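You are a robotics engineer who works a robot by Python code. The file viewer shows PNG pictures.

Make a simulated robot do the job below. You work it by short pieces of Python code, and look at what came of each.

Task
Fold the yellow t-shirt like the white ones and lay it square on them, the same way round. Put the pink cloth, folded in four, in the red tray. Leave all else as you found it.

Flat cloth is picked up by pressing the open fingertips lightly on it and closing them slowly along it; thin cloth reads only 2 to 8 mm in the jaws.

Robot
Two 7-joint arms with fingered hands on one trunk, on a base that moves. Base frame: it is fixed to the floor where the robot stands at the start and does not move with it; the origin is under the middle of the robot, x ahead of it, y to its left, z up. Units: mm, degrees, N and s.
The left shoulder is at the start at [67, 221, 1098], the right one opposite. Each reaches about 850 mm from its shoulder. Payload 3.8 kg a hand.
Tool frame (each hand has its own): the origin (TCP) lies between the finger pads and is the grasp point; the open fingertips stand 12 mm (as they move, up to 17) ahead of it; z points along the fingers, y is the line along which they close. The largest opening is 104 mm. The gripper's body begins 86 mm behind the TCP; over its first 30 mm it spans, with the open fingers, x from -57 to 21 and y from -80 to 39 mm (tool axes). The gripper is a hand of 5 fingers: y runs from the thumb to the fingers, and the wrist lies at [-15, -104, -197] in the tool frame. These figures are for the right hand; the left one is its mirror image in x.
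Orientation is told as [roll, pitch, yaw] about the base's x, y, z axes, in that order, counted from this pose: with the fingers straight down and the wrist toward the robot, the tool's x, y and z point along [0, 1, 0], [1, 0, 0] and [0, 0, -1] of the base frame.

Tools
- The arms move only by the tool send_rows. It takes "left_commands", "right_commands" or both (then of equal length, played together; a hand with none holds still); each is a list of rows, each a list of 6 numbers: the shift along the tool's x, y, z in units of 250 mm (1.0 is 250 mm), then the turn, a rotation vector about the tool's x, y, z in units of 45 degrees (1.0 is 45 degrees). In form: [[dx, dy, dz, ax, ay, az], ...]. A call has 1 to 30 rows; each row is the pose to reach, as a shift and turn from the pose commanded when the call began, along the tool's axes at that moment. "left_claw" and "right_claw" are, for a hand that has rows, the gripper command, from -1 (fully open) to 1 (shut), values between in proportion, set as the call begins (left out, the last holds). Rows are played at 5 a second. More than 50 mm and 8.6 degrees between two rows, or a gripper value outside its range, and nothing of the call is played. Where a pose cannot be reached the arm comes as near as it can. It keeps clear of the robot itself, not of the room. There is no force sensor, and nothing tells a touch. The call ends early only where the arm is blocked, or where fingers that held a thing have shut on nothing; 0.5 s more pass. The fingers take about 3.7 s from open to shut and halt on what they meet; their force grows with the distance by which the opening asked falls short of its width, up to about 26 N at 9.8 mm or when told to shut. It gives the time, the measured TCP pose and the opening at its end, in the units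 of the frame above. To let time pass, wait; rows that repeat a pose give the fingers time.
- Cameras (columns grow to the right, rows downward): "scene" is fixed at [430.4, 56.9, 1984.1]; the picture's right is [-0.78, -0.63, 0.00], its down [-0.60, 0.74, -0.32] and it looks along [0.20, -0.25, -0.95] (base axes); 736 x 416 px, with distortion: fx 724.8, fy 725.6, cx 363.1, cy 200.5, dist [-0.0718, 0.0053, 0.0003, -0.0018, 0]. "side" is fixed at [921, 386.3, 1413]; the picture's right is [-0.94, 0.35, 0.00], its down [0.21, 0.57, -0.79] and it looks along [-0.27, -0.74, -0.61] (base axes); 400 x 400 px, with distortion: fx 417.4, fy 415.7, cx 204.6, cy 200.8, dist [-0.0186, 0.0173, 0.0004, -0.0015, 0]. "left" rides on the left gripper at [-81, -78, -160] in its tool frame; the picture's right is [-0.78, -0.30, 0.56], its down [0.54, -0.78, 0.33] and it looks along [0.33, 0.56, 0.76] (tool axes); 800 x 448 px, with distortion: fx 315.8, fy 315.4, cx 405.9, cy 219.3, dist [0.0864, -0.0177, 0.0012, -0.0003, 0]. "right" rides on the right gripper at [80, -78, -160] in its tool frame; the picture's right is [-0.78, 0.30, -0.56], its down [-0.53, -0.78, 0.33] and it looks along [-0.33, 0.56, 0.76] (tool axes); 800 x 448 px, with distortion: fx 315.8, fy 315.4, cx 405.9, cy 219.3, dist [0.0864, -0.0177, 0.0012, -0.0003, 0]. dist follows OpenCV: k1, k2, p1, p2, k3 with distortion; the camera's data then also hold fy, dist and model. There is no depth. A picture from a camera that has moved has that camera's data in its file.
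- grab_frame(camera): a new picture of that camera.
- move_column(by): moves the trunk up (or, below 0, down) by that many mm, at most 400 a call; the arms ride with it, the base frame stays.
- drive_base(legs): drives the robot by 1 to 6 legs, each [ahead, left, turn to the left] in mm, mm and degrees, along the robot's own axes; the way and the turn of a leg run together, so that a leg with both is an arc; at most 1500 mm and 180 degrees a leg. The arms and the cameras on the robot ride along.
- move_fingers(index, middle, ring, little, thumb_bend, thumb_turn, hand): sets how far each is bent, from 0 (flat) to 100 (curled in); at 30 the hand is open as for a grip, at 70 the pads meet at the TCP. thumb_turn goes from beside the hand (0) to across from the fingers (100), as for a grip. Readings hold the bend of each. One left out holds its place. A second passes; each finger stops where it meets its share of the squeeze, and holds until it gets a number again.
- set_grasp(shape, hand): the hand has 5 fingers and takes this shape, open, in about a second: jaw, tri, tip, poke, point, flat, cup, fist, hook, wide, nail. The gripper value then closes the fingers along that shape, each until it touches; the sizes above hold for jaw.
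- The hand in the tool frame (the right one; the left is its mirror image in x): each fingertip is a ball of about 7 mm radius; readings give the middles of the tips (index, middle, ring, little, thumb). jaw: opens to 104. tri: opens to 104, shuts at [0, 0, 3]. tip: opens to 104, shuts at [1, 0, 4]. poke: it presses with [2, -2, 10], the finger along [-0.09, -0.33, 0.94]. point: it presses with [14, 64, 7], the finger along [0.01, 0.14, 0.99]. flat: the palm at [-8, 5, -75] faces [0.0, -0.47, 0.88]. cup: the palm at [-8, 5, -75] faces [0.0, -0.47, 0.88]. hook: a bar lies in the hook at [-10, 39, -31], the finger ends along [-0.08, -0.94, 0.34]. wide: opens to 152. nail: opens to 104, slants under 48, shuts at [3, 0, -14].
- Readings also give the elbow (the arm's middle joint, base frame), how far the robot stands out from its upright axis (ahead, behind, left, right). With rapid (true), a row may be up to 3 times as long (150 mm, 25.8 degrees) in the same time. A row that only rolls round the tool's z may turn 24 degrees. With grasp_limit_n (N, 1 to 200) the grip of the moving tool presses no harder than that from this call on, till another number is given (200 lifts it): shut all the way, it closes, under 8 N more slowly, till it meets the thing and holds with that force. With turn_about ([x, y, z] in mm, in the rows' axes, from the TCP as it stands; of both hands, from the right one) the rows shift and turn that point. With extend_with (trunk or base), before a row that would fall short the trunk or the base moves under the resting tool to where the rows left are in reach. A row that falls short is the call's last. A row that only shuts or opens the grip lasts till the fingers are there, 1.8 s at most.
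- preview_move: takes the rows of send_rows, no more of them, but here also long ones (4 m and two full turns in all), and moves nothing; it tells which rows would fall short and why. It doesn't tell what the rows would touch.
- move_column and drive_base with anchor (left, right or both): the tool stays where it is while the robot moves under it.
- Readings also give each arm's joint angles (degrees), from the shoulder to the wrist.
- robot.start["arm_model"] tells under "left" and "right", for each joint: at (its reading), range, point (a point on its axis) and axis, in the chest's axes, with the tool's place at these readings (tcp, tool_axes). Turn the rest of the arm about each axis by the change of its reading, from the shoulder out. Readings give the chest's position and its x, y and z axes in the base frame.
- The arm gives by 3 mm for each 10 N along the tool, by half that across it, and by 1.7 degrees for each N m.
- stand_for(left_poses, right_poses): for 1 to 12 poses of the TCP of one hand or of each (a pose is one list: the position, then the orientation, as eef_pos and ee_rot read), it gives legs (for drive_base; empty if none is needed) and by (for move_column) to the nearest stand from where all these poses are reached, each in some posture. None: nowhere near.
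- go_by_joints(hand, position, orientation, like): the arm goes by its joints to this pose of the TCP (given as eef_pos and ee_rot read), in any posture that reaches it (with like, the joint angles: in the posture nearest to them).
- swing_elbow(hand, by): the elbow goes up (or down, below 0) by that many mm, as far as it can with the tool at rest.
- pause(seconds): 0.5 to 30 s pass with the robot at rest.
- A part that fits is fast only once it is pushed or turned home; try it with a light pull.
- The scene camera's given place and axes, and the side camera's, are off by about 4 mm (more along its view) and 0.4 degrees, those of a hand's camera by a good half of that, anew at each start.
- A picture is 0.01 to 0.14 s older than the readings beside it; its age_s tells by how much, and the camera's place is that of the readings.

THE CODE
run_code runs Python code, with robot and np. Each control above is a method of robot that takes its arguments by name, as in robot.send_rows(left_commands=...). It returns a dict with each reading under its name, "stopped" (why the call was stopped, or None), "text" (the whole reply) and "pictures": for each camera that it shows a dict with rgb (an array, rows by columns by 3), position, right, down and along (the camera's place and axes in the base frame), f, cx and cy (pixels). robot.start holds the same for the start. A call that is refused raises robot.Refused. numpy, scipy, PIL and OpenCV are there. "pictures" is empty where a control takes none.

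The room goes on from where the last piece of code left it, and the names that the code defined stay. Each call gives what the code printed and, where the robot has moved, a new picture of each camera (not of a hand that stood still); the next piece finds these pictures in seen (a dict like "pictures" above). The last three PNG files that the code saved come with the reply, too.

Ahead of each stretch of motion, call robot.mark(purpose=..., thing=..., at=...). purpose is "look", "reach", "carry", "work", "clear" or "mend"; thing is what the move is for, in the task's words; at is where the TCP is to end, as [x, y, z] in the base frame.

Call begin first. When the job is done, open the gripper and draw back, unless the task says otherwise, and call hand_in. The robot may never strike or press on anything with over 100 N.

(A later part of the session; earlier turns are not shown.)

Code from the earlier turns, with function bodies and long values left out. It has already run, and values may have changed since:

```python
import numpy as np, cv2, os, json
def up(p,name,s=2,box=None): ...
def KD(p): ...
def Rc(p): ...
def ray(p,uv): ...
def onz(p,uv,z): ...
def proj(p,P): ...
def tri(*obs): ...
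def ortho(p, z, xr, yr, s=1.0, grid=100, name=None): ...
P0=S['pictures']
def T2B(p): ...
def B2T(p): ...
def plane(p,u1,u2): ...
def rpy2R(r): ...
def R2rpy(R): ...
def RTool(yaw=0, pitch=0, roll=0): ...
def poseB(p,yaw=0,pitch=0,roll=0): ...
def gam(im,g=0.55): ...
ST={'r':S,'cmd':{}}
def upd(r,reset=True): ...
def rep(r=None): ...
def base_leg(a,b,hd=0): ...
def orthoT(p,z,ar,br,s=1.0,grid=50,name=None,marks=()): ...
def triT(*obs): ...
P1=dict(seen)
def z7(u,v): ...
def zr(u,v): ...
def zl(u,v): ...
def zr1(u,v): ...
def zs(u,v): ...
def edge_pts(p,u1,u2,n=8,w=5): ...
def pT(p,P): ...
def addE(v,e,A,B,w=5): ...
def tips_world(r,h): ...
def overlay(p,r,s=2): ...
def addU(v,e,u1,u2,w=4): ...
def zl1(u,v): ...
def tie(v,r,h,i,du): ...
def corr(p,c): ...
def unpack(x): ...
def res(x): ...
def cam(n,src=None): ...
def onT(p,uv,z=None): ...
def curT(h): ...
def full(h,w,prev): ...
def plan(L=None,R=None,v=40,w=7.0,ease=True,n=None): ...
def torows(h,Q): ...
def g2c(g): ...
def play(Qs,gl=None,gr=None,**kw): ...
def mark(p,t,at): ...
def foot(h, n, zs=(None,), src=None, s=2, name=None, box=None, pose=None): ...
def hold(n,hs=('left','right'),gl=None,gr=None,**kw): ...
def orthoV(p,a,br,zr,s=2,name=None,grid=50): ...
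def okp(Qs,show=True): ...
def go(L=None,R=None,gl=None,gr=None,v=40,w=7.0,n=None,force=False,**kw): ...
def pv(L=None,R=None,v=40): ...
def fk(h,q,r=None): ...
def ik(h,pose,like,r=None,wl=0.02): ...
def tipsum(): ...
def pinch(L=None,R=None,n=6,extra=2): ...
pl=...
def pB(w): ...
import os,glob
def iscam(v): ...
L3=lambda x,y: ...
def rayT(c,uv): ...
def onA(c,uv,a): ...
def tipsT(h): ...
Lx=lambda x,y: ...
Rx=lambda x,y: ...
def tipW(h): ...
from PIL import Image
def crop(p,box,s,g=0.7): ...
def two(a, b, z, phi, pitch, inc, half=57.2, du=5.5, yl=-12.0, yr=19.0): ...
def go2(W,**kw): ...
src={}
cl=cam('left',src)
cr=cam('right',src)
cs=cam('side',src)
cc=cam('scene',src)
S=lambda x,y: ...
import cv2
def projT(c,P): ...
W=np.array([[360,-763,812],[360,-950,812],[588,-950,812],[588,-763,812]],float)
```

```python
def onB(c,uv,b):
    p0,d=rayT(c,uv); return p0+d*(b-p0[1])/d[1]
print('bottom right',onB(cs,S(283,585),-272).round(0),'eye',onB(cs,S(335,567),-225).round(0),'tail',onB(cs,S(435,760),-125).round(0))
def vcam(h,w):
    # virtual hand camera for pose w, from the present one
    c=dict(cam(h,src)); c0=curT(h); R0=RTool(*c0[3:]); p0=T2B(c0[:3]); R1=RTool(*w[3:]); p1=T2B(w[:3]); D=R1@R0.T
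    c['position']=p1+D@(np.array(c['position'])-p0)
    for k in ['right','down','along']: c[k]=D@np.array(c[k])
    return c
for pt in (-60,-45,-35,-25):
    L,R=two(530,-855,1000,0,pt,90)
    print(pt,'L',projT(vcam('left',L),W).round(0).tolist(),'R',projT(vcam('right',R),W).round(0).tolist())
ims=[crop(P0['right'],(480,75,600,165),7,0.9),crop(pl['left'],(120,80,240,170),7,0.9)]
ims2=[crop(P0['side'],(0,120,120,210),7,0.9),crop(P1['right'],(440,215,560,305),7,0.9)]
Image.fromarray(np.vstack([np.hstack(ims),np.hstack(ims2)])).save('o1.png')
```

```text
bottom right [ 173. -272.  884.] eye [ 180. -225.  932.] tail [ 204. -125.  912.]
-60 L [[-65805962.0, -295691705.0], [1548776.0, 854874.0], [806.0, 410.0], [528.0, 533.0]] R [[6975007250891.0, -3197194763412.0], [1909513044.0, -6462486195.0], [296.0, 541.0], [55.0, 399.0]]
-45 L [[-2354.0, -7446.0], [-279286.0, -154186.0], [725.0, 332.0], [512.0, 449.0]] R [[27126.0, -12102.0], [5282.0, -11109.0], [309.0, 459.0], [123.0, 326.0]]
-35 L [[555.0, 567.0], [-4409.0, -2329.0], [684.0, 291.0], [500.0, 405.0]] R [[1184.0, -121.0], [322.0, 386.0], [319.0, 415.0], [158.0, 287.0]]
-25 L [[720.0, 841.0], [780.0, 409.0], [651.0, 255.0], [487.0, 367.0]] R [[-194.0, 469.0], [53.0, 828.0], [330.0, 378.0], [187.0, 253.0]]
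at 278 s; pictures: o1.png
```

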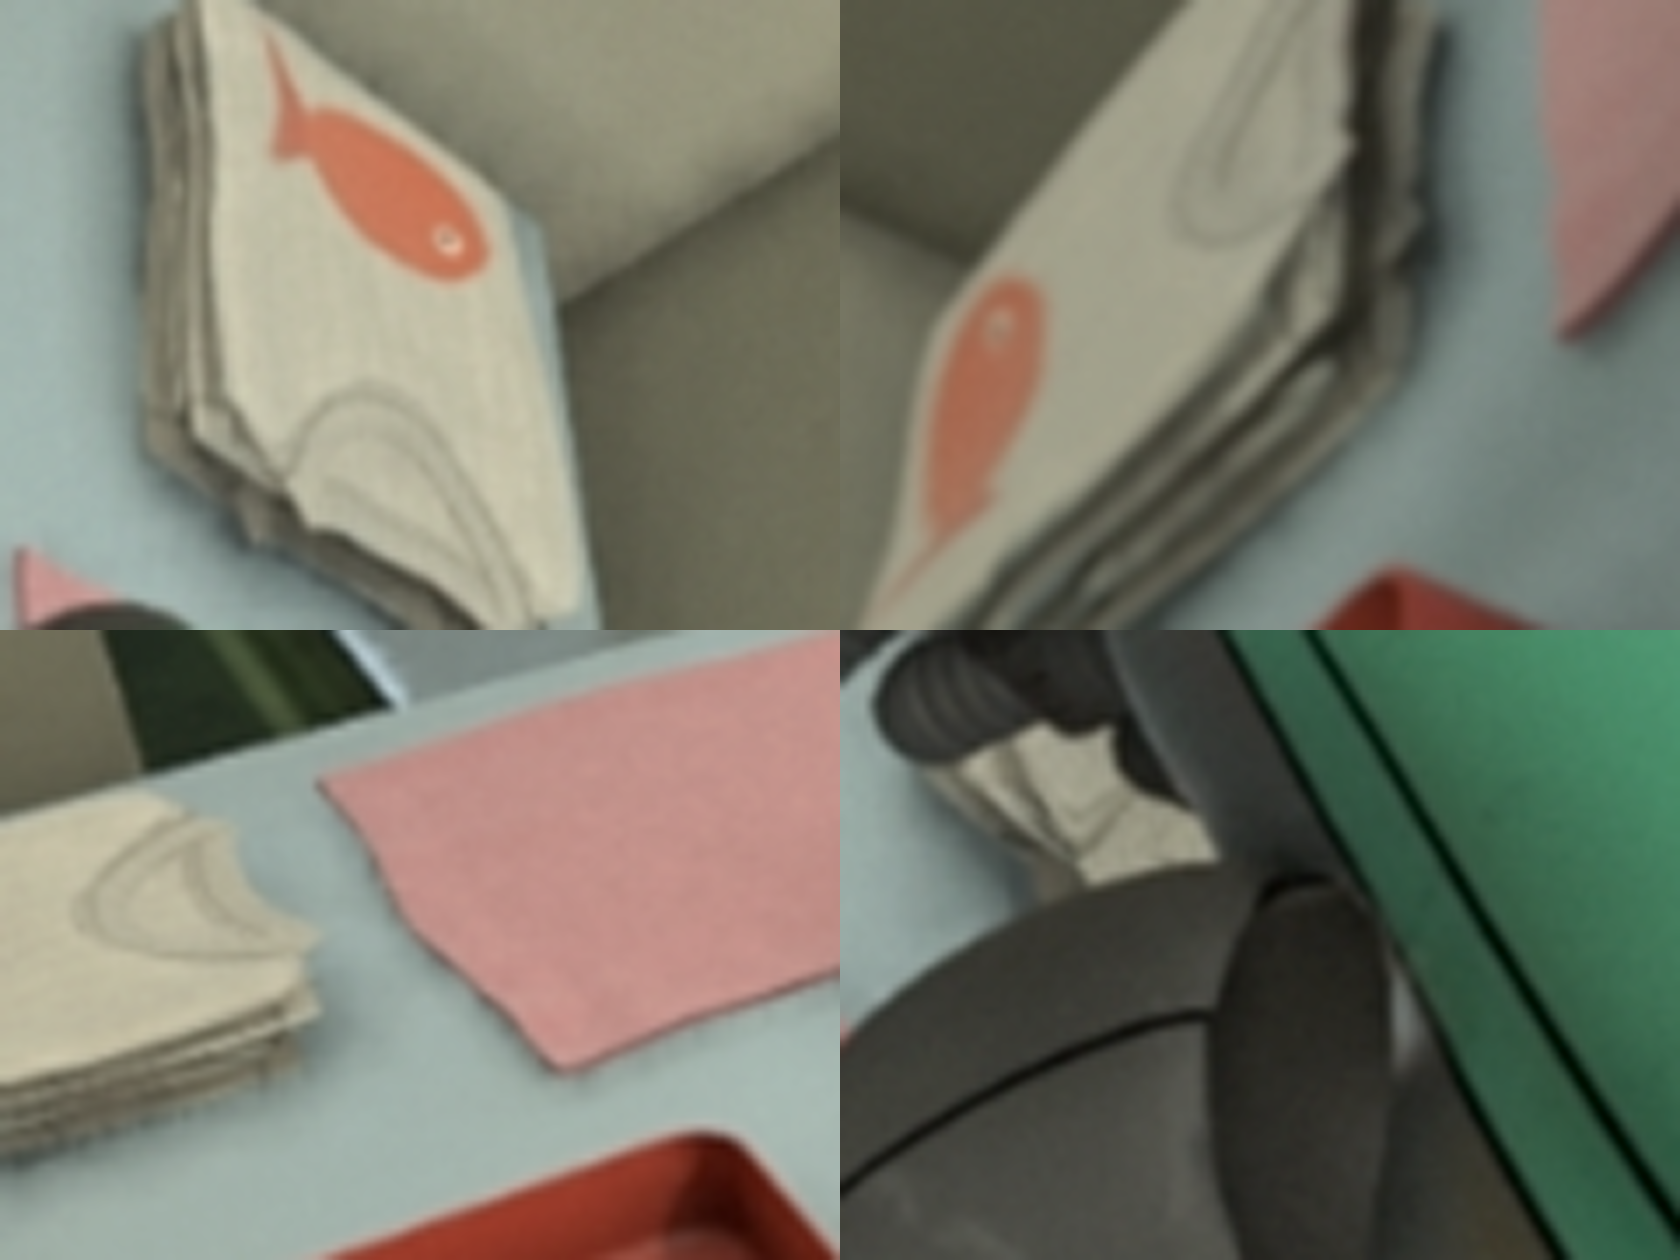

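```python
A=cam('right',P0); Bc=cam('left',pl); Cc=cam('side',P0); Dc=cam('right',P1)
a_=lambda x,y:(A,(480+x/7-.43,75+y/7-.43)); b_=lambda x,y:(Bc,(120+(x-840)/7-.43,80+y/7-.43)); c_=lambda x,y:(Cc,(x/7-.43,120+(y-630)/7-.43))
print('neckL',triT(a_(305,527),b_(1355,140),c_(320,940)))
print('neckR',triT(a_(470,632),c_(230,830)))
print('eye',triT(a_(448,241),b_(1000,325)))
print('tail far',triT(a_(266,30),b_(880,605)))
print('tail near',triT(a_(272,158),b_(995,497)))
print('farR',triT(a_(512,208),b_(935,325)))
print('shL',triT(a_(225,395),c_(268,990),b_(1283,275)))
print('shR',triT(a_(578,605),c_(145,795)))
print('hemL',triT(a_(195,435),c_(315,1015),b_(1335,315)))
print('farL',triT(a_(205,-25),(Dc,(420+362/6,140+62/6))))
print('collar seam apex',triT(a_(345,385),c_(75,905)))
print('pink farL',triT(a_(18,547),b_(1562,340),c_(563,1073)))
```

```text
neckL (array([ 358., -809.,  809.]), [3.6, 6.6, 3.3])
neckR (array([ 365., -899.,  808.]), [4.9, 4.9])
eye (array([ 503., -867.,  829.]), [1.7, 1.7])
tail far (array([ 524., -766.,  835.]), [3.6, 3.6])
tail near (array([ 478., -773.,  829.]), [1.4, 1.4])
farR (array([ 547., -909.,  830.]), [1.1, 1.1])
shL (array([ 385., -774.,  813.]), [8.1, 3.2, 9.6])
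shR (array([ 388., -936.,  818.]), [0.1, 0.1])
hemL (array([ 375., -765.,  803.]), [2.9, 1.4, 3.9])
farL (array([ 553., -749.,  826.]), [0.2, 0.2])
collar seam apex (array([ 434., -838.,  820.]), [12.4, 12.4])
pink farL (array([ 306., -702.,  788.]), [2.7, 4.5, 2.2])
at 278 s; pictures: none, as the robot has not moved
```

```python
def dens(P,n=12):
    P=np.array(P,float); return np.vstack([np.linspace(P[i],P[(i+1)%len(P)],n,endpoint=False) for i in range(len(P))])
def safe(c,P):
    D=np.array([T2B(p) for p in P])-np.array(c['position']); z=D@np.array(c['along']); r=np.hypot(D@np.array(c['right']),D@np.array(c['down']))/np.maximum(z,1e-6)
    ok=(z>0)&(r<1.7); return projT(c,P[ok]) if ok.any() else np.zeros((0,2))
Wq=dens([[360,-765,809],[360,-945,809],[565,-935,825],[565,-755,825]])
tiles=[]
for (a,b,z,pt) in [(300,-590,1060,-30),(380,-640,1060,-25),(330,-660,1080,-40),(400,-805,1100,-25),(250,-560,1040,-45),(480,-855,1100,-25)]:
    L,R=two(a,b,z,0,pt,90); row=[]
    fw=10+(-pt-20)*1.1
    Pk=dens([[a,b+92,z],[a+fw,b+90,z-170],[a+fw,b-90,z-170],[a,b-92,z]])
    for h,w in (('left',L),('right',R)):
        c=vcam(h,w); im=np.full((448,800,3),255,np.uint8)
        im[src[h]['rgb'].astype(int)[...,0]<np.where(src[h]['rgb'][...,1].astype(int)>src[h]['rgb'][...,0].astype(int)+25,255,45)]=200
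        q=safe(c,Wq); 
        if len(q)>2: cv2.fillPoly(im,[q.astype(np.int32)],(80,80,255))
        q=safe(c,Pk); cv2.polylines(im,[q.astype(np.int32)],True,(230,160,0),4)
        cv2.putText(im,str((a,b,z,pt,h)),(10,30),0,0.9,(0,0,0),2)
        row.append(cv2.resize(im,None,fx=.5,fy=.5))
    tiles.append(np.hstack(row))
Image.fromarray(np.vstack([np.hstack(tiles[i:i+2]) for i in (0,2,4)])).save('o1.png')
```

```text
at 278 s; pictures: o1.png
```

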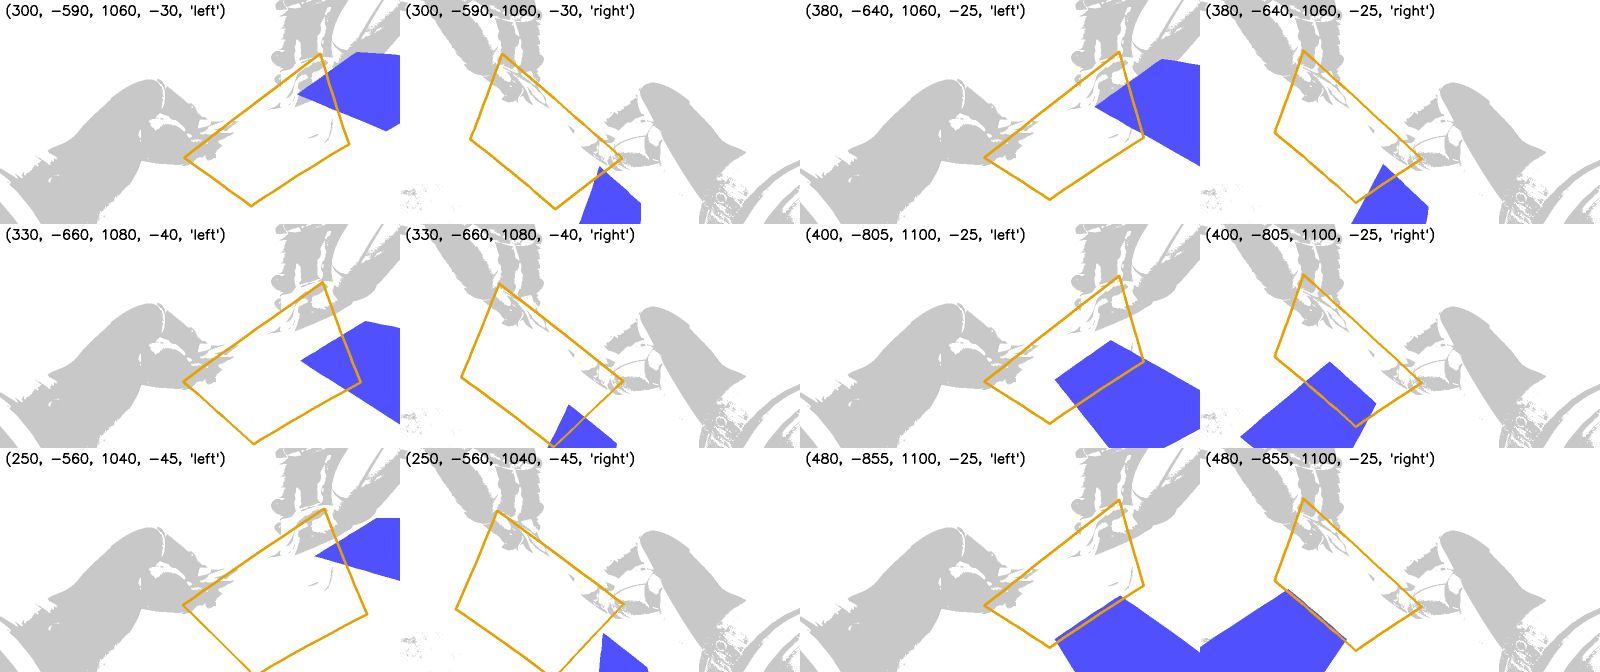

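```python
for b in (-1030,-1060,-1100,-1150): print(b,onB(Cc,(20,140),b).round(0),onB(Cc,(2,78),b).round(0))
Image.fromarray(np.vstack([crop(P0['right'],(0,0,800,448),1.5,0.7),crop(pl['left'],(0,0,800,448),1.5,0.7)])).save('o1.png')
print(ST['r']['stands out'], base_leg(-265,-850))
```

```text
-1030 [  374. -1030.   780.] [  371. -1030.   975.]
-1060 [  370. -1060.   765.] [  367. -1060.   964.]
-1100 [  365. -1100.   744.] [  361. -1100.   950.]
-1150 [  358. -1150.   718.] [  355. -1150.   932.]
[670.0, 340.0, 500.0, 430.0] [258.219270588809, -615.3068069063047, 0.0]
at 278 s; pictures: o1.png
```

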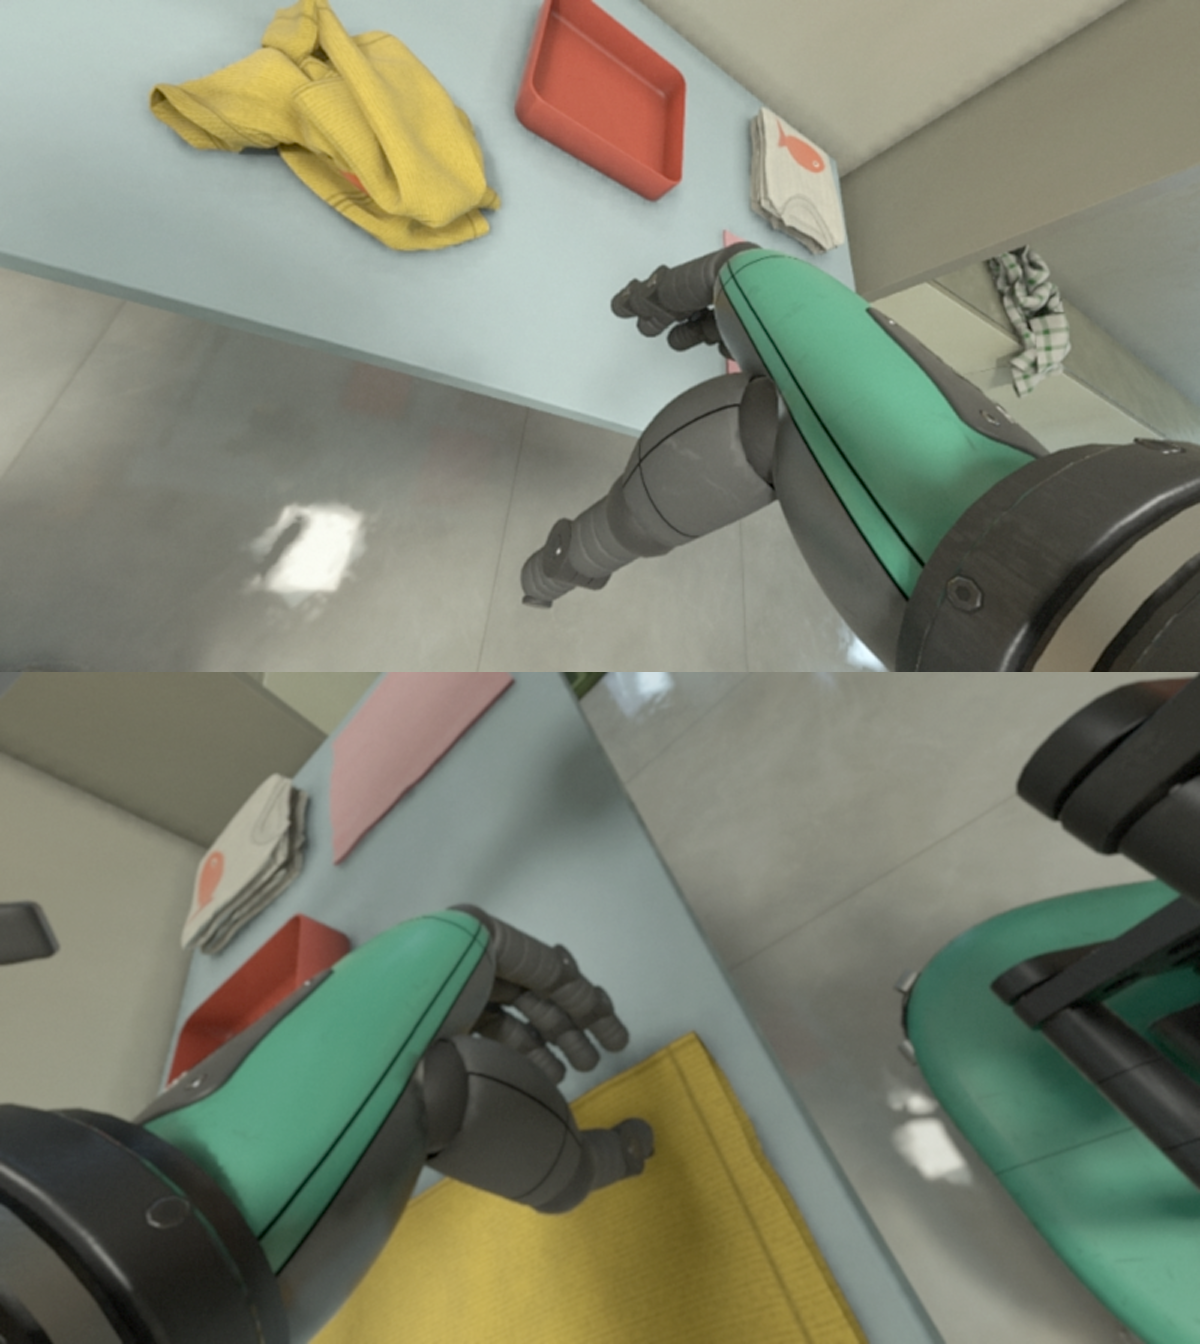

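```python
def bear(c,uv):
    p0,d=rayT(c,uv)
    D=np.array([T2B(p0+d*100)])-np.array(c['position'])
    if (D@np.array(c['along']))[0]<0: d=-d
    return p0[:2],d[:2]/np.linalg.norm(d[:2])
def cross(B):
    Am=np.array([[-d[1],d[0]] for p,d in B]); y=np.array([-d[1]*p[0]+d[0]*p[1] for p,d in B]); x=np.linalg.lstsq(Am,y,rcond=None)[0]; return x.round(0),(Am@x-y).round(0)
print('near edge',cross([bear(A,(620,180)),bear(A,(700,150)),bear(Bc,(195,20)),bear(Bc,(215,40)),bear(Cc,(20,140)),bear(Cc,(10,105))]))
print('corner',onA(A,(561,118),654).round(0),onA(A,(620,85),654).round(0),onA(Bc,(130,113),654).round(0),onA(Bc,(60,78),654).round(0))
Image.fromarray(np.hstack([crop(P0['right'],(540,100,720,220),4,0.7),crop(pl['left'],(100,0,280,120),4,0.7)])).save('o1.png')
```

```text
near edge (array([  363., -1085.]), array([-10.,  -7.,  15.,   7.,  -4.,  -2.]))
corner [  654. -1068.   763.] [  654. -1079.   921.] [  654. -1081.   812.] [  654. -1086.   932.]
at 278 s; pictures: o1.png
```

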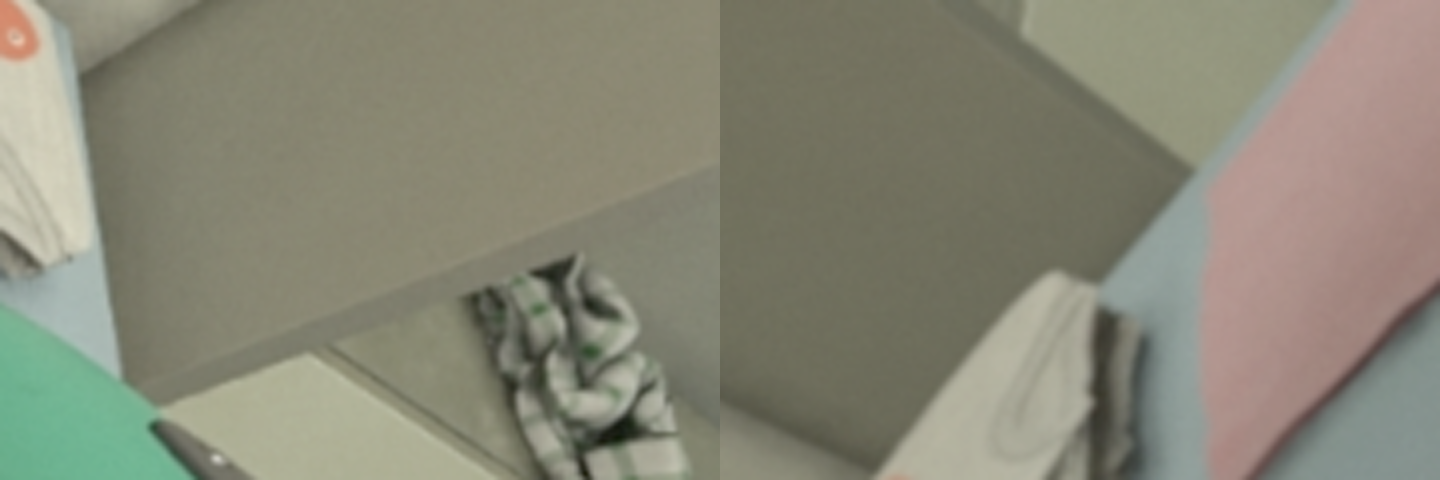

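```python
mark('carry','yellow t-shirt, onto the white ones',[410,-850,840])
r=robot.drive_base(legs=[base_leg(-265,-840)]); upd(r)
print(r['stopped']); rep(); tipsum()
src={}
for c in ['scene','side','left','right']:
    src.update(robot.grab_frame(camera=c)['pictures'])
up(src['side'],'side.png',5,box=(0,0,200,220))
Image.fromarray(np.vstack([src['left']['rgb'],src['right']['rgb']])).save('left.png')
```

```text
None
t 281.9 stopped None base T [-265. -839.] -0.5 chest [-252. -842. 1148.] trunk [-221.0, 236.0]
  left [ 382.1 -737.  1042.2] ypr [-12.5 -59.8  -0. ] gap 0.0 elbow [ -23. -406. 1075.] q [77, 53, -81, 113, -27, -48, 100]
  right [ 381.7 -851.2 1037.1] ypr [ 18.7 -60.2   0.2] gap 0.0 elbow [  -15. -1197.   974.] q [55, 32, -56, 106, -26, -40, 75]
   left idx-thumb 17.3 mid-thumb 19.6 dz 0.0 [68.0, 69.0, 72.0, 72.0, 70.0, 100.0]
   right idx-thumb 18.8 mid-thumb 19.4 dz 0.0 [70.0, 70.0, 72.0, 72.0, 69.0, 100.0]
at 282 s; pictures: scene, right, left, side, side.png, left.png
```

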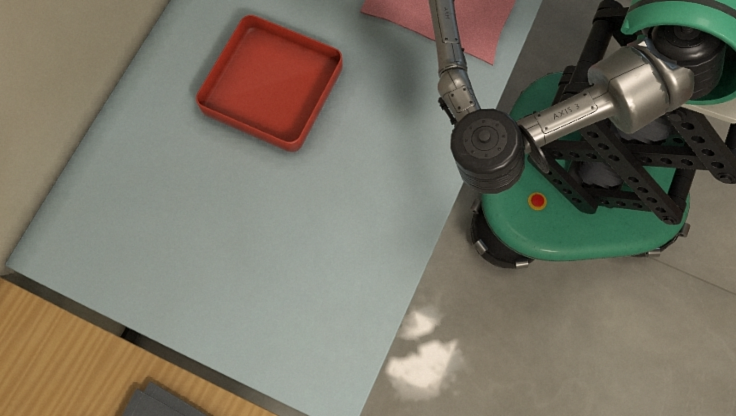

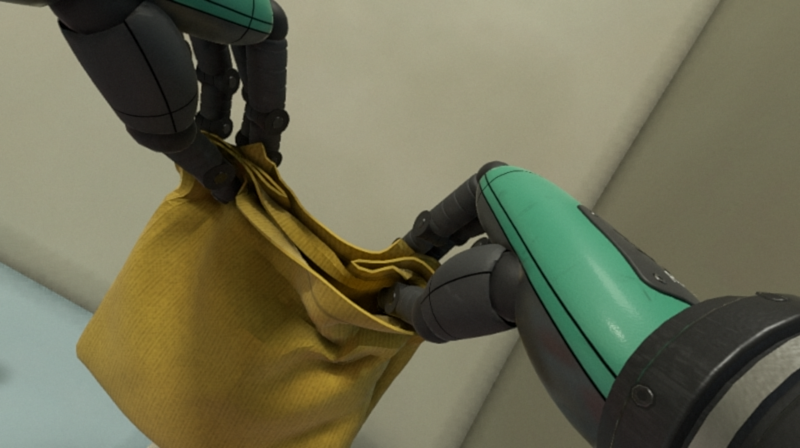

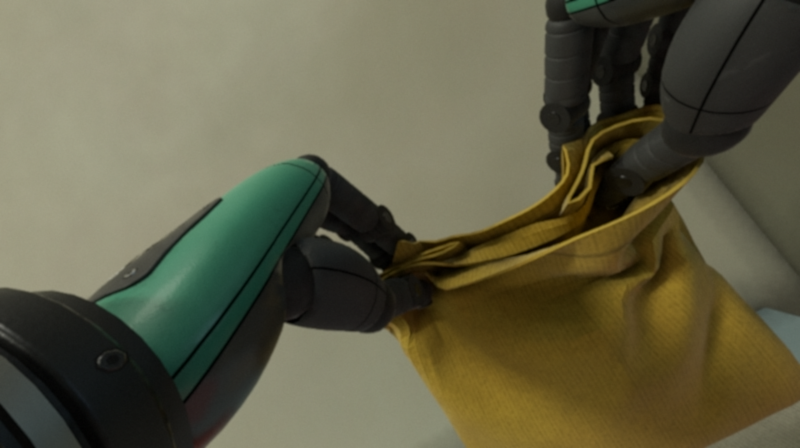

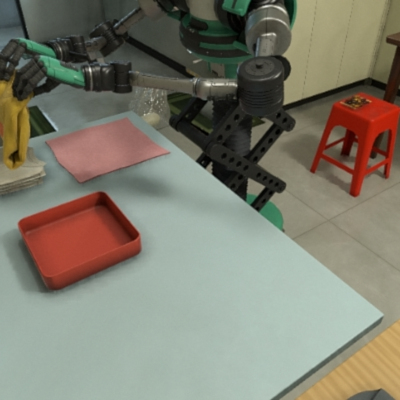

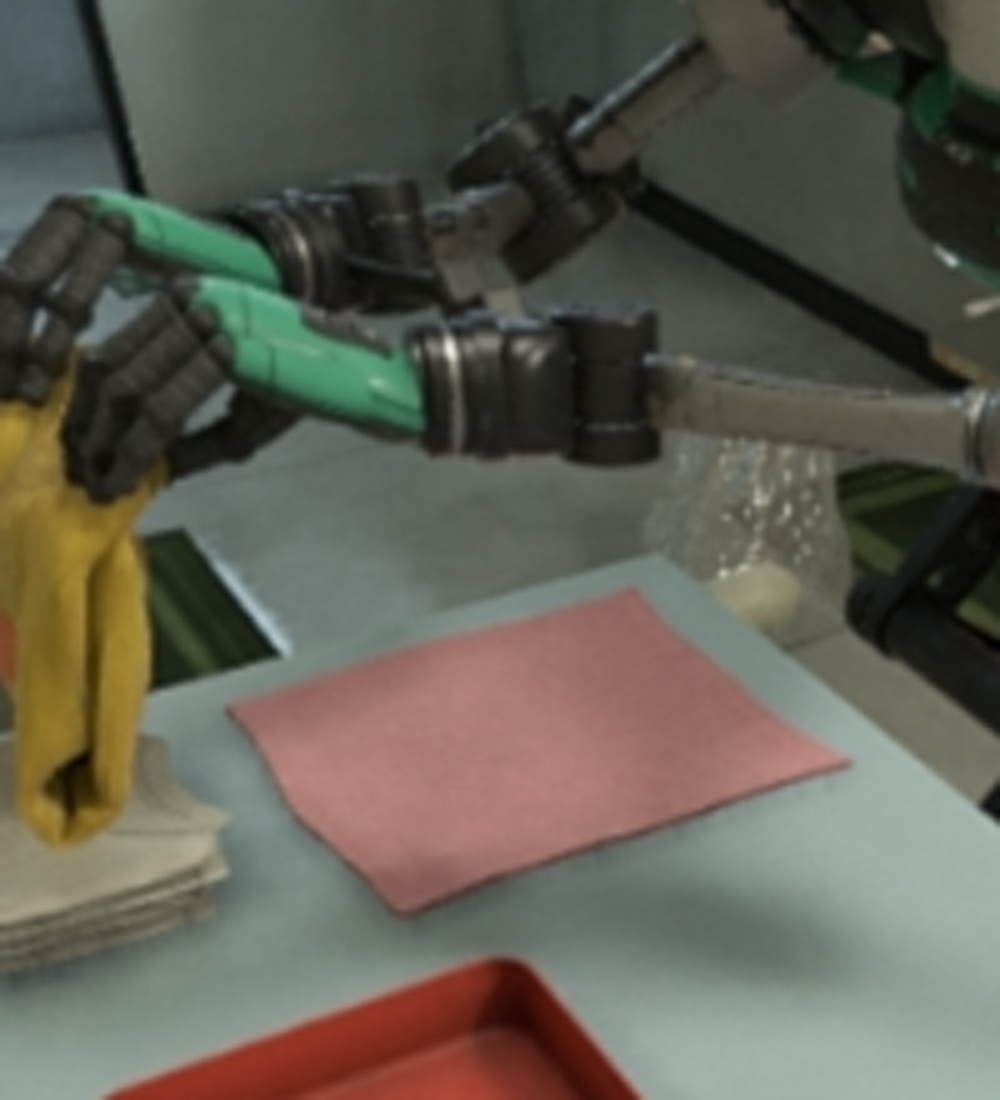

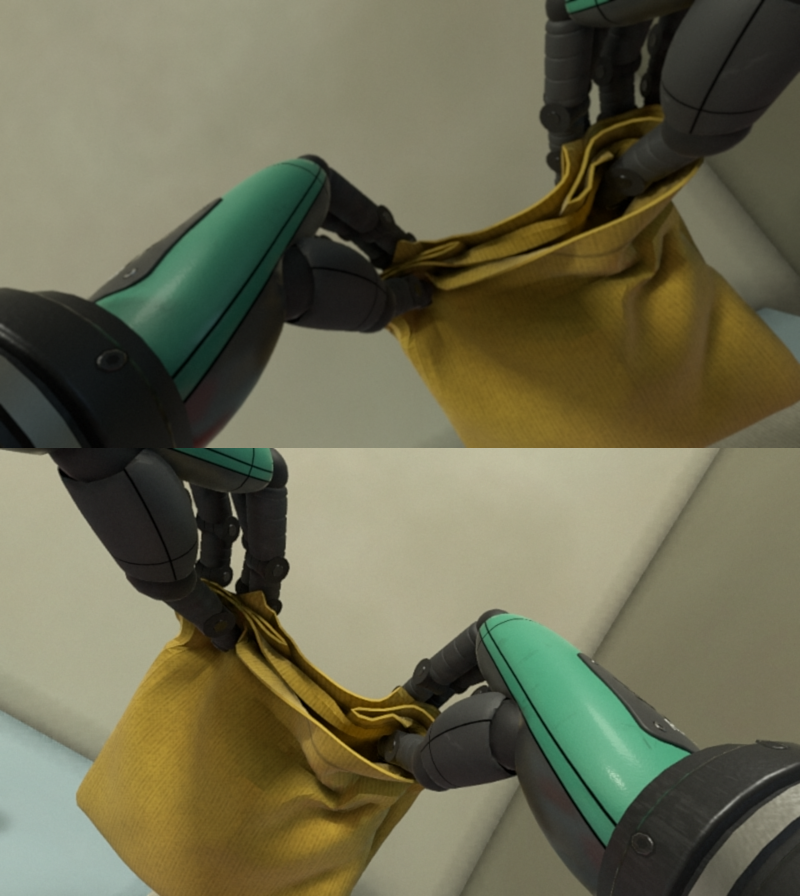

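```python
go2([(440,-825,1075,0,-45,90,57.2,5.5,-16,19.5),(505,-848,1095,0,-29,90,57.2,5.5,-19.5,20.5)],v=20)
rep(); tipsum()
src={}
for c in ['side','left','right']:
    src.update(robot.grab_frame(camera=c)['pictures'])
Image.fromarray(crop(src['left'],(380,100,800,448),3,0.75)).save('left.png')
Image.fromarray(crop(src['right'],(0,100,480,448),3,0.75)).save('right.png')
```

```text
t 284.9 stopped None base T [-265. -839.] -0.5 chest [-252. -842. 1148.] trunk [-221.0, 236.0]
  left [ 504.9 -790.1 1097.8] ypr [-19.7 -29.2   0.2] gap 0.0 elbow [  62. -528. 1192.] q [109, 25, -95, 64, 65, -34, 38]
  right [ 504.6 -905.6 1091.6] ypr [ 20.3 -29.1   0.3] gap 0.0 elbow [   63. -1156.  1134.] q [94, 23, -70, 63, 55, -42, 25]
   left idx-thumb 17.3 mid-thumb 19.6 dz 0.0 [68.0, 70.0, 72.0, 72.0, 70.0, 100.0]
   right idx-thumb 18.8 mid-thumb 19.4 dz -0.7 [70.0, 70.0, 72.0, 72.0, 69.0, 100.0]
at 285 s; pictures: scene, right, left, side, left.png, right.png
```

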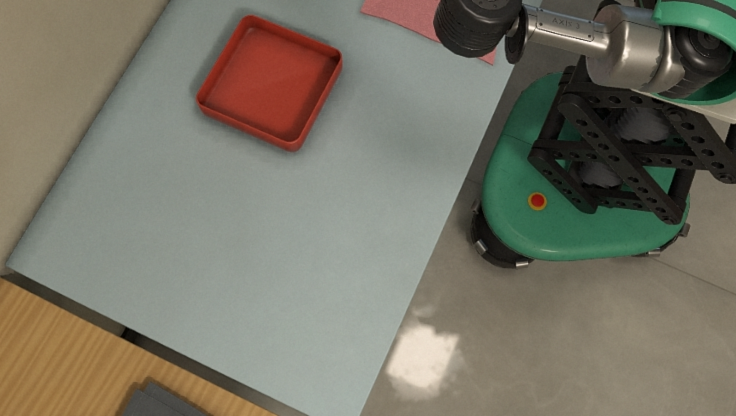

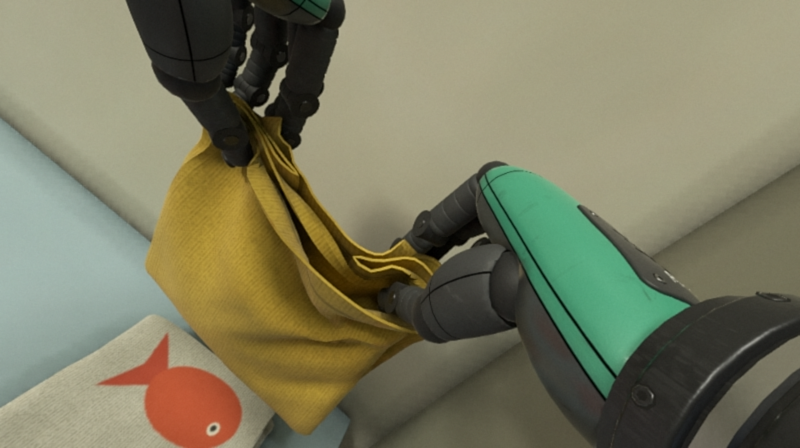

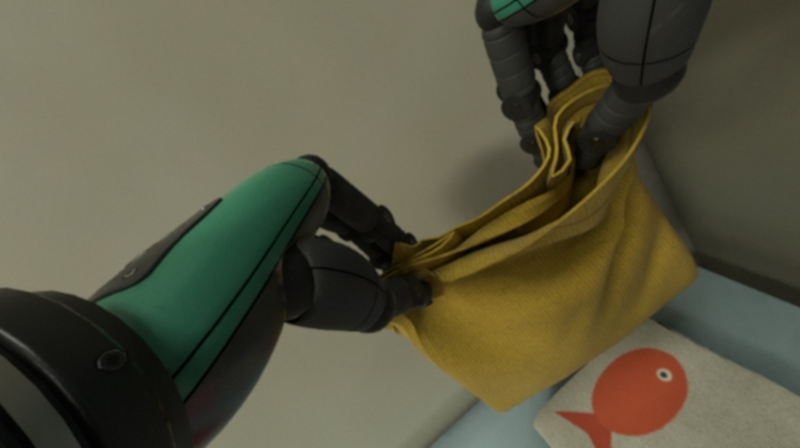

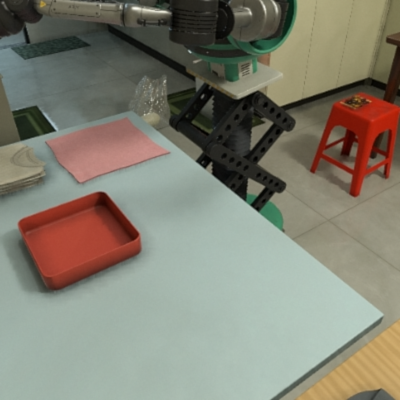

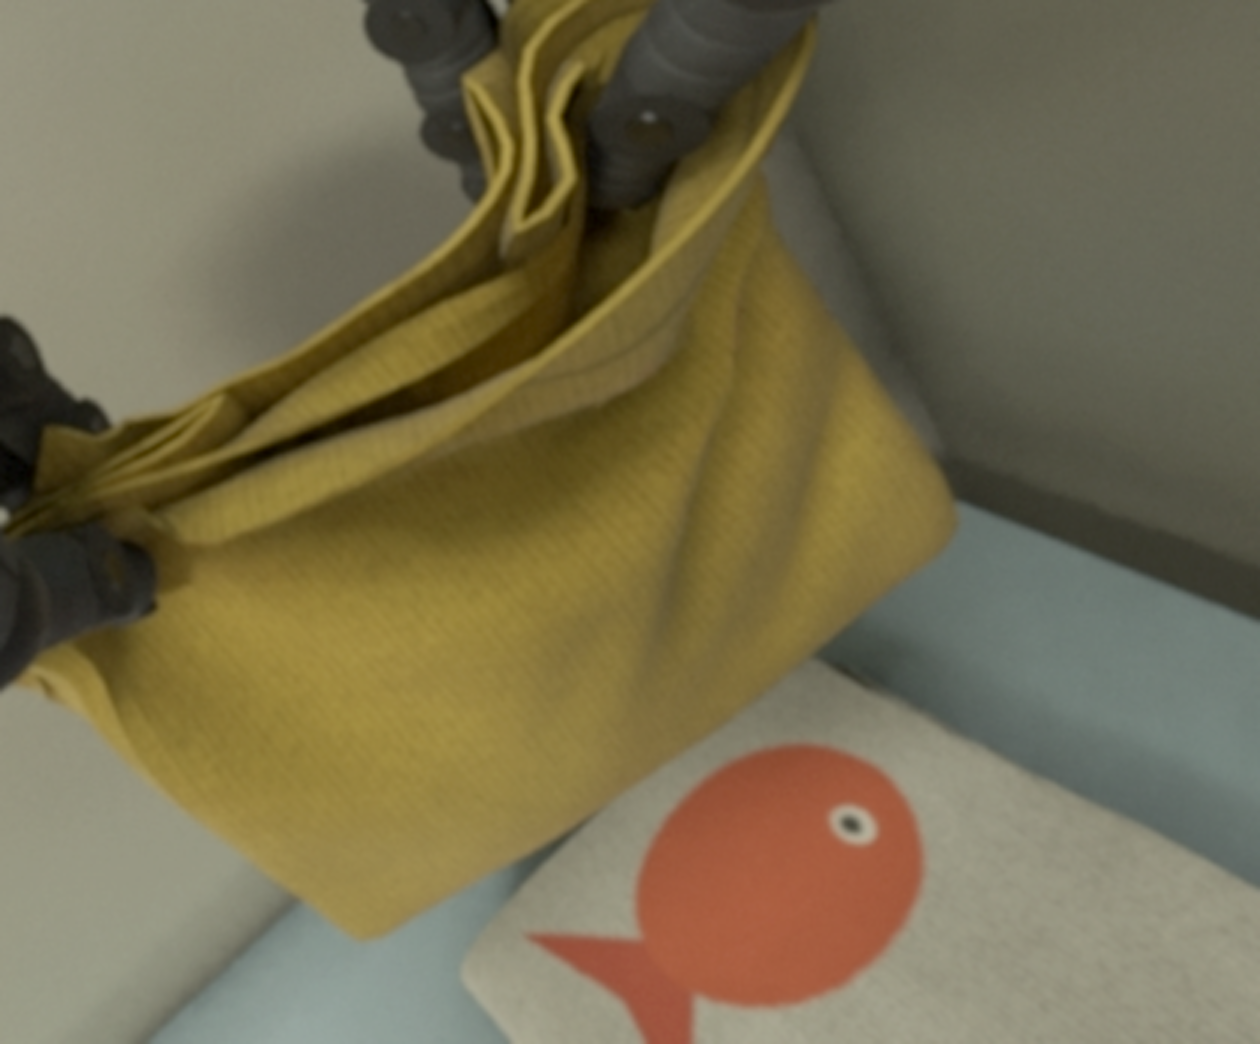

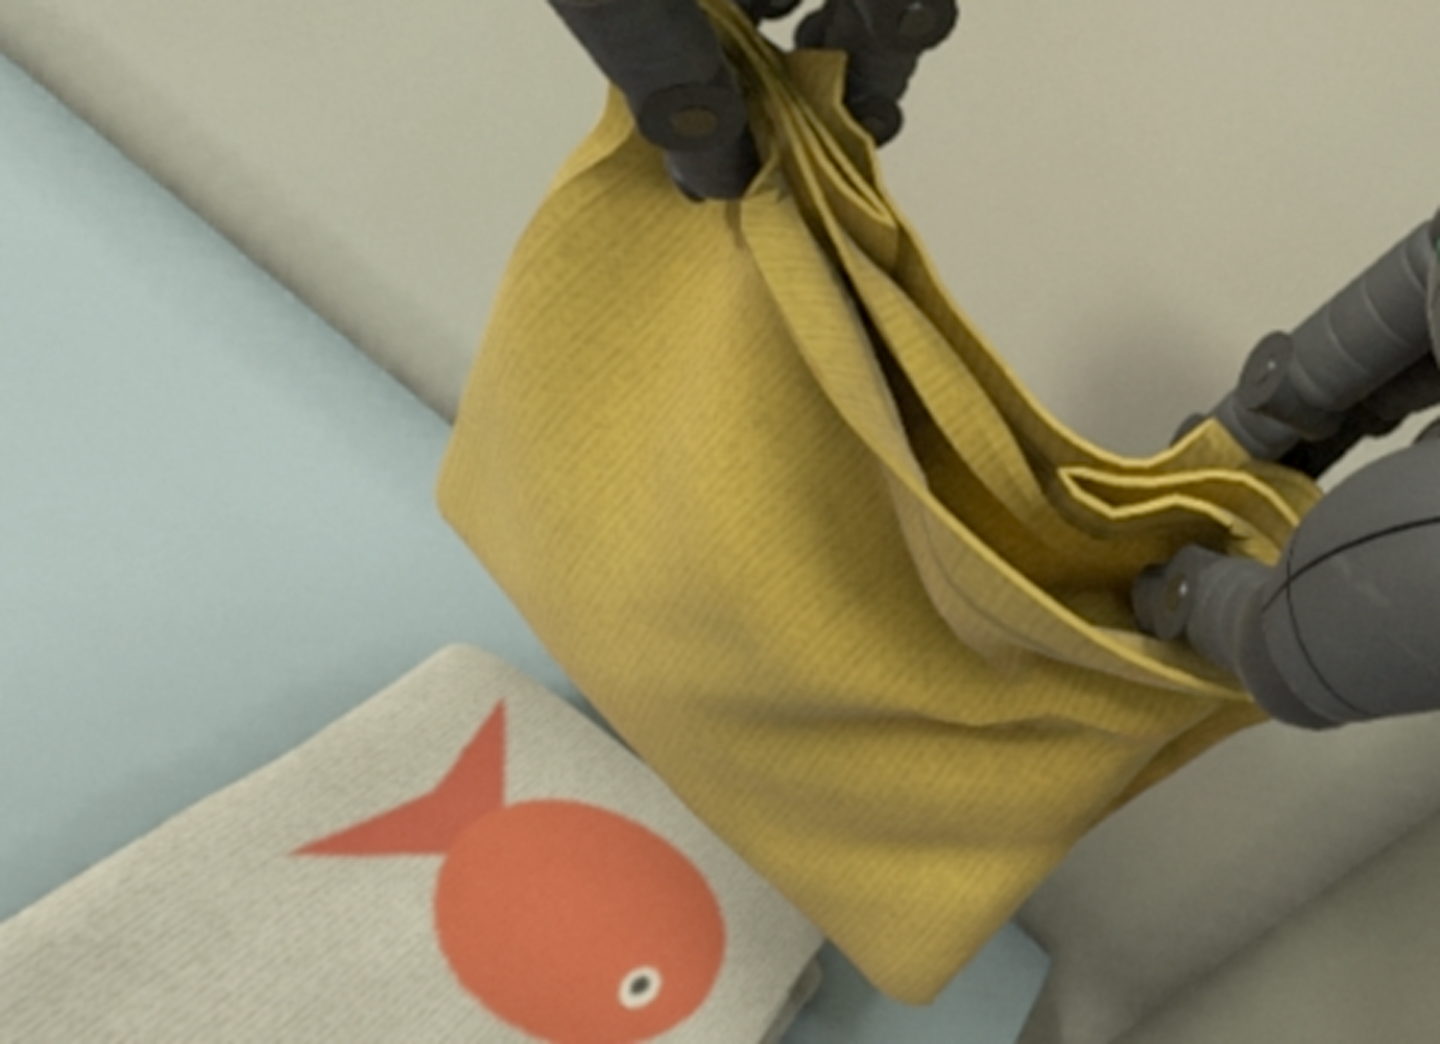

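```python
cl=cam('left',src); cr=cam('right',src); SV1=src
l_=lambda x,y:(cl,(380+x/3-.33,100+y/3-.33)); r_=lambda x,y:(cr,(x/3-.33,100+y/3-.33))
print('eye',triT(l_(852,824),r_(639,987)),triT(l_(852,824),r_(639,987),a_(448,241)),triT(l_(852,824),r_(639,987),a_(448,241),b_(1000,325)))
print('tail far',triT(l_(524,935),r_(504,698)),triT(l_(524,935),r_(504,698),a_(266,30)))
print('tail near',triT(r_(289,853),a_(272,158)))
print('farL',triT(l_(461,968),r_(450,645)))
print('table corner',onT(cr,r_(1050,957)[1],782.5).round(0), 'wall line',onT(cr,(0,118),782.5).round(0),onT(cr,r_(450,425)[1],782.5).round(0),onT(cl,l_(290,905)[1],782.5).round(0),'right edge',onT(cl,l_(1260,620)[1],782.5).round(0))
print('pk BL',triT(l_(368,940),r_(440,505)),'pk BR',triT(l_(957,525),r_(920,1003)))
orthoT(cl,822,(380,640),(-1000,-700),3.0,grid=20,name='t.png'); i1=np.array(Image.open('t.png').convert('RGB'))
orthoT(cr,822,(380,640),(-1000,-700),3.0,grid=20,name='t.png'); i2=np.array(Image.open('t.png').convert('RGB'))
Image.fromarray(np.hstack([i1,i2])).save('o1.png'); os.remove('t.png')
```

```text
eye (array([ 515., -884.,  846.]), [0.8, 0.8]) (array([ 528., -887.,  819.]), [2.6, 2.5, 0.8]) (array([ 525., -887.,  822.]), [3.1, 3.1, 3.5, 5.6])
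tail far (array([ 548., -788.,  846.]), [0.5, 0.5]) (array([ 560., -784.,  823.]), [2.0, 2.9, 3.0])
tail near (array([ 498., -785.,  821.]), [0.7, 0.7])
farL (array([ 547., -765.,  855.]), [2.0, 2.0])
table corner [  655. -1017.   782.] wall line [ 655. -412.  782.] [ 656. -651.  782.] [ 659. -704.  782.] right edge [  523. -1026.   782.]
pk BL (array([ 511., -764.,  949.]), [0.5, 0.5]) pk BR (array([ 498., -937.,  947.]), [0.1, 0.1])
at 285 s; pictures: o1.png
```

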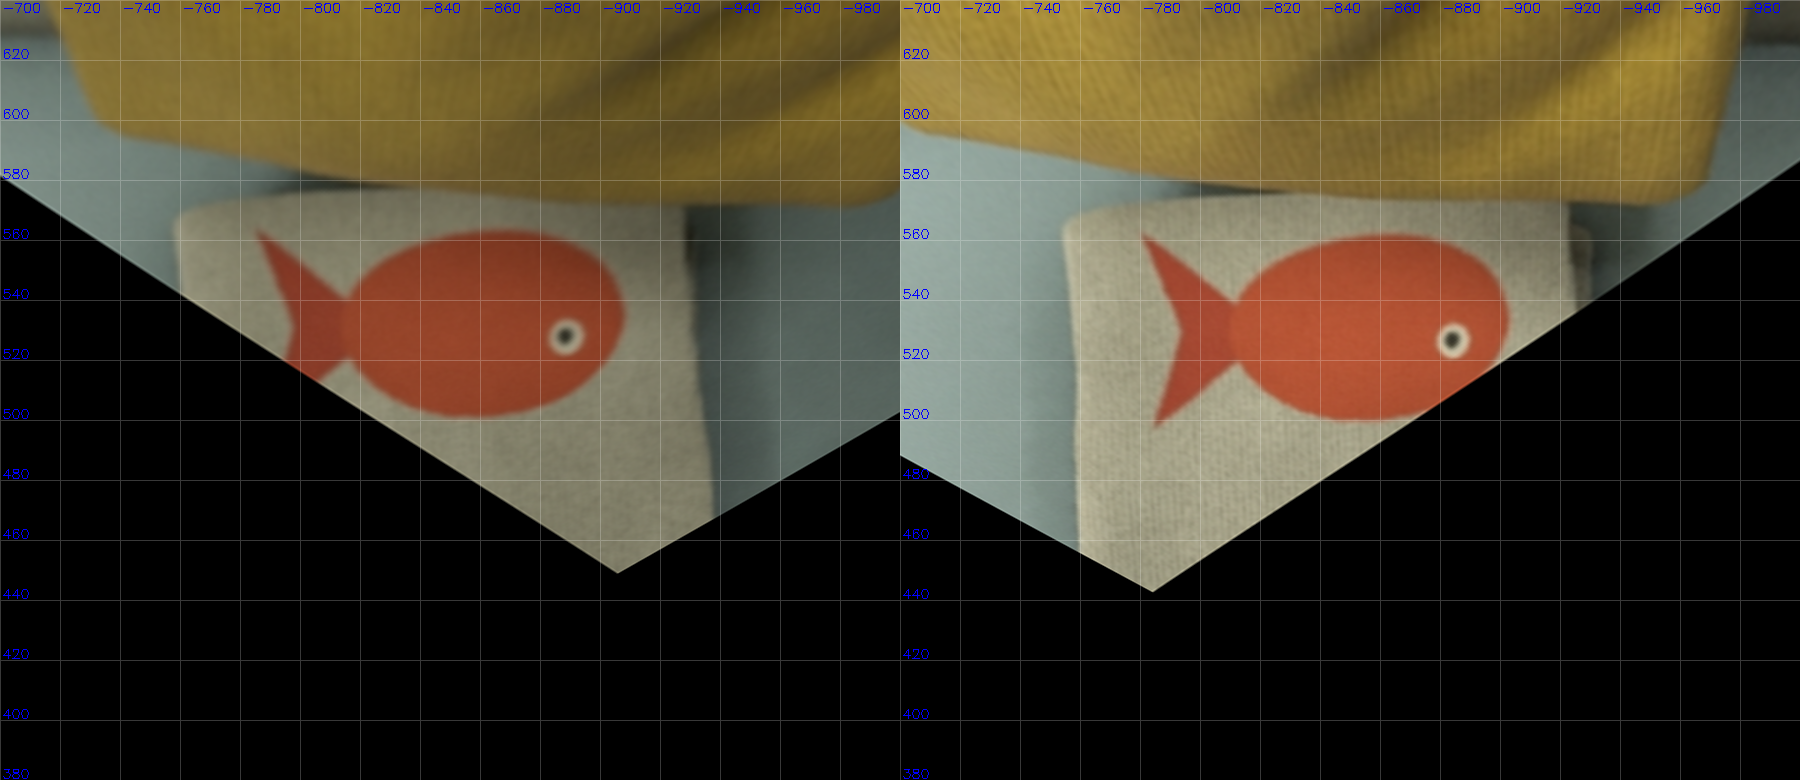

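```python
go2([(528,-844,1030,2,-46,90,57.2,5.5,-16,19.5),(533,-843,974,3,-55,85,57.2,5.5,-13,19)],v=[18,12])
rep(); tipsum()
src={}
for c in ['side','left','right']:
    src.update(robot.grab_frame(camera=c)['pictures'])
Image.fromarray(crop(src['left'],(380,100,800,448),2,0.75)).save('left.png')
Image.fromarray(crop(src['right'],(0,100,480,448),2,0.75)).save('right.png')
```

```text
t 288.3 stopped None base T [-265. -839.] -0.5 chest [-252. -842. 1148.] trunk [-221.0, 236.0]
  left [ 529.6 -785.8  976.8] ypr [ -9.9 -55.1  -0.1] gap 0.0 elbow [  49. -539. 1038.] q [75, 22, -75, 65, -32, -32, 101]
  right [ 535.8 -900.   971.5] ypr [ 21.9 -54.8   0. ] gap 0.0 elbow [   29. -1118.   990.] q [62, 14, -44, 58, 0, -5, 41]
   left idx-thumb 17.3 mid-thumb 19.9 dz 0.1 [67.0, 69.0, 72.0, 72.0, 70.0, 100.0]
   right idx-thumb 17.7 mid-thumb 18.0 dz 0.2 [70.0, 70.0, 72.0, 72.0, 69.0, 100.0]
at 289 s; pictures: scene, right, left, side, left.png, right.png
```

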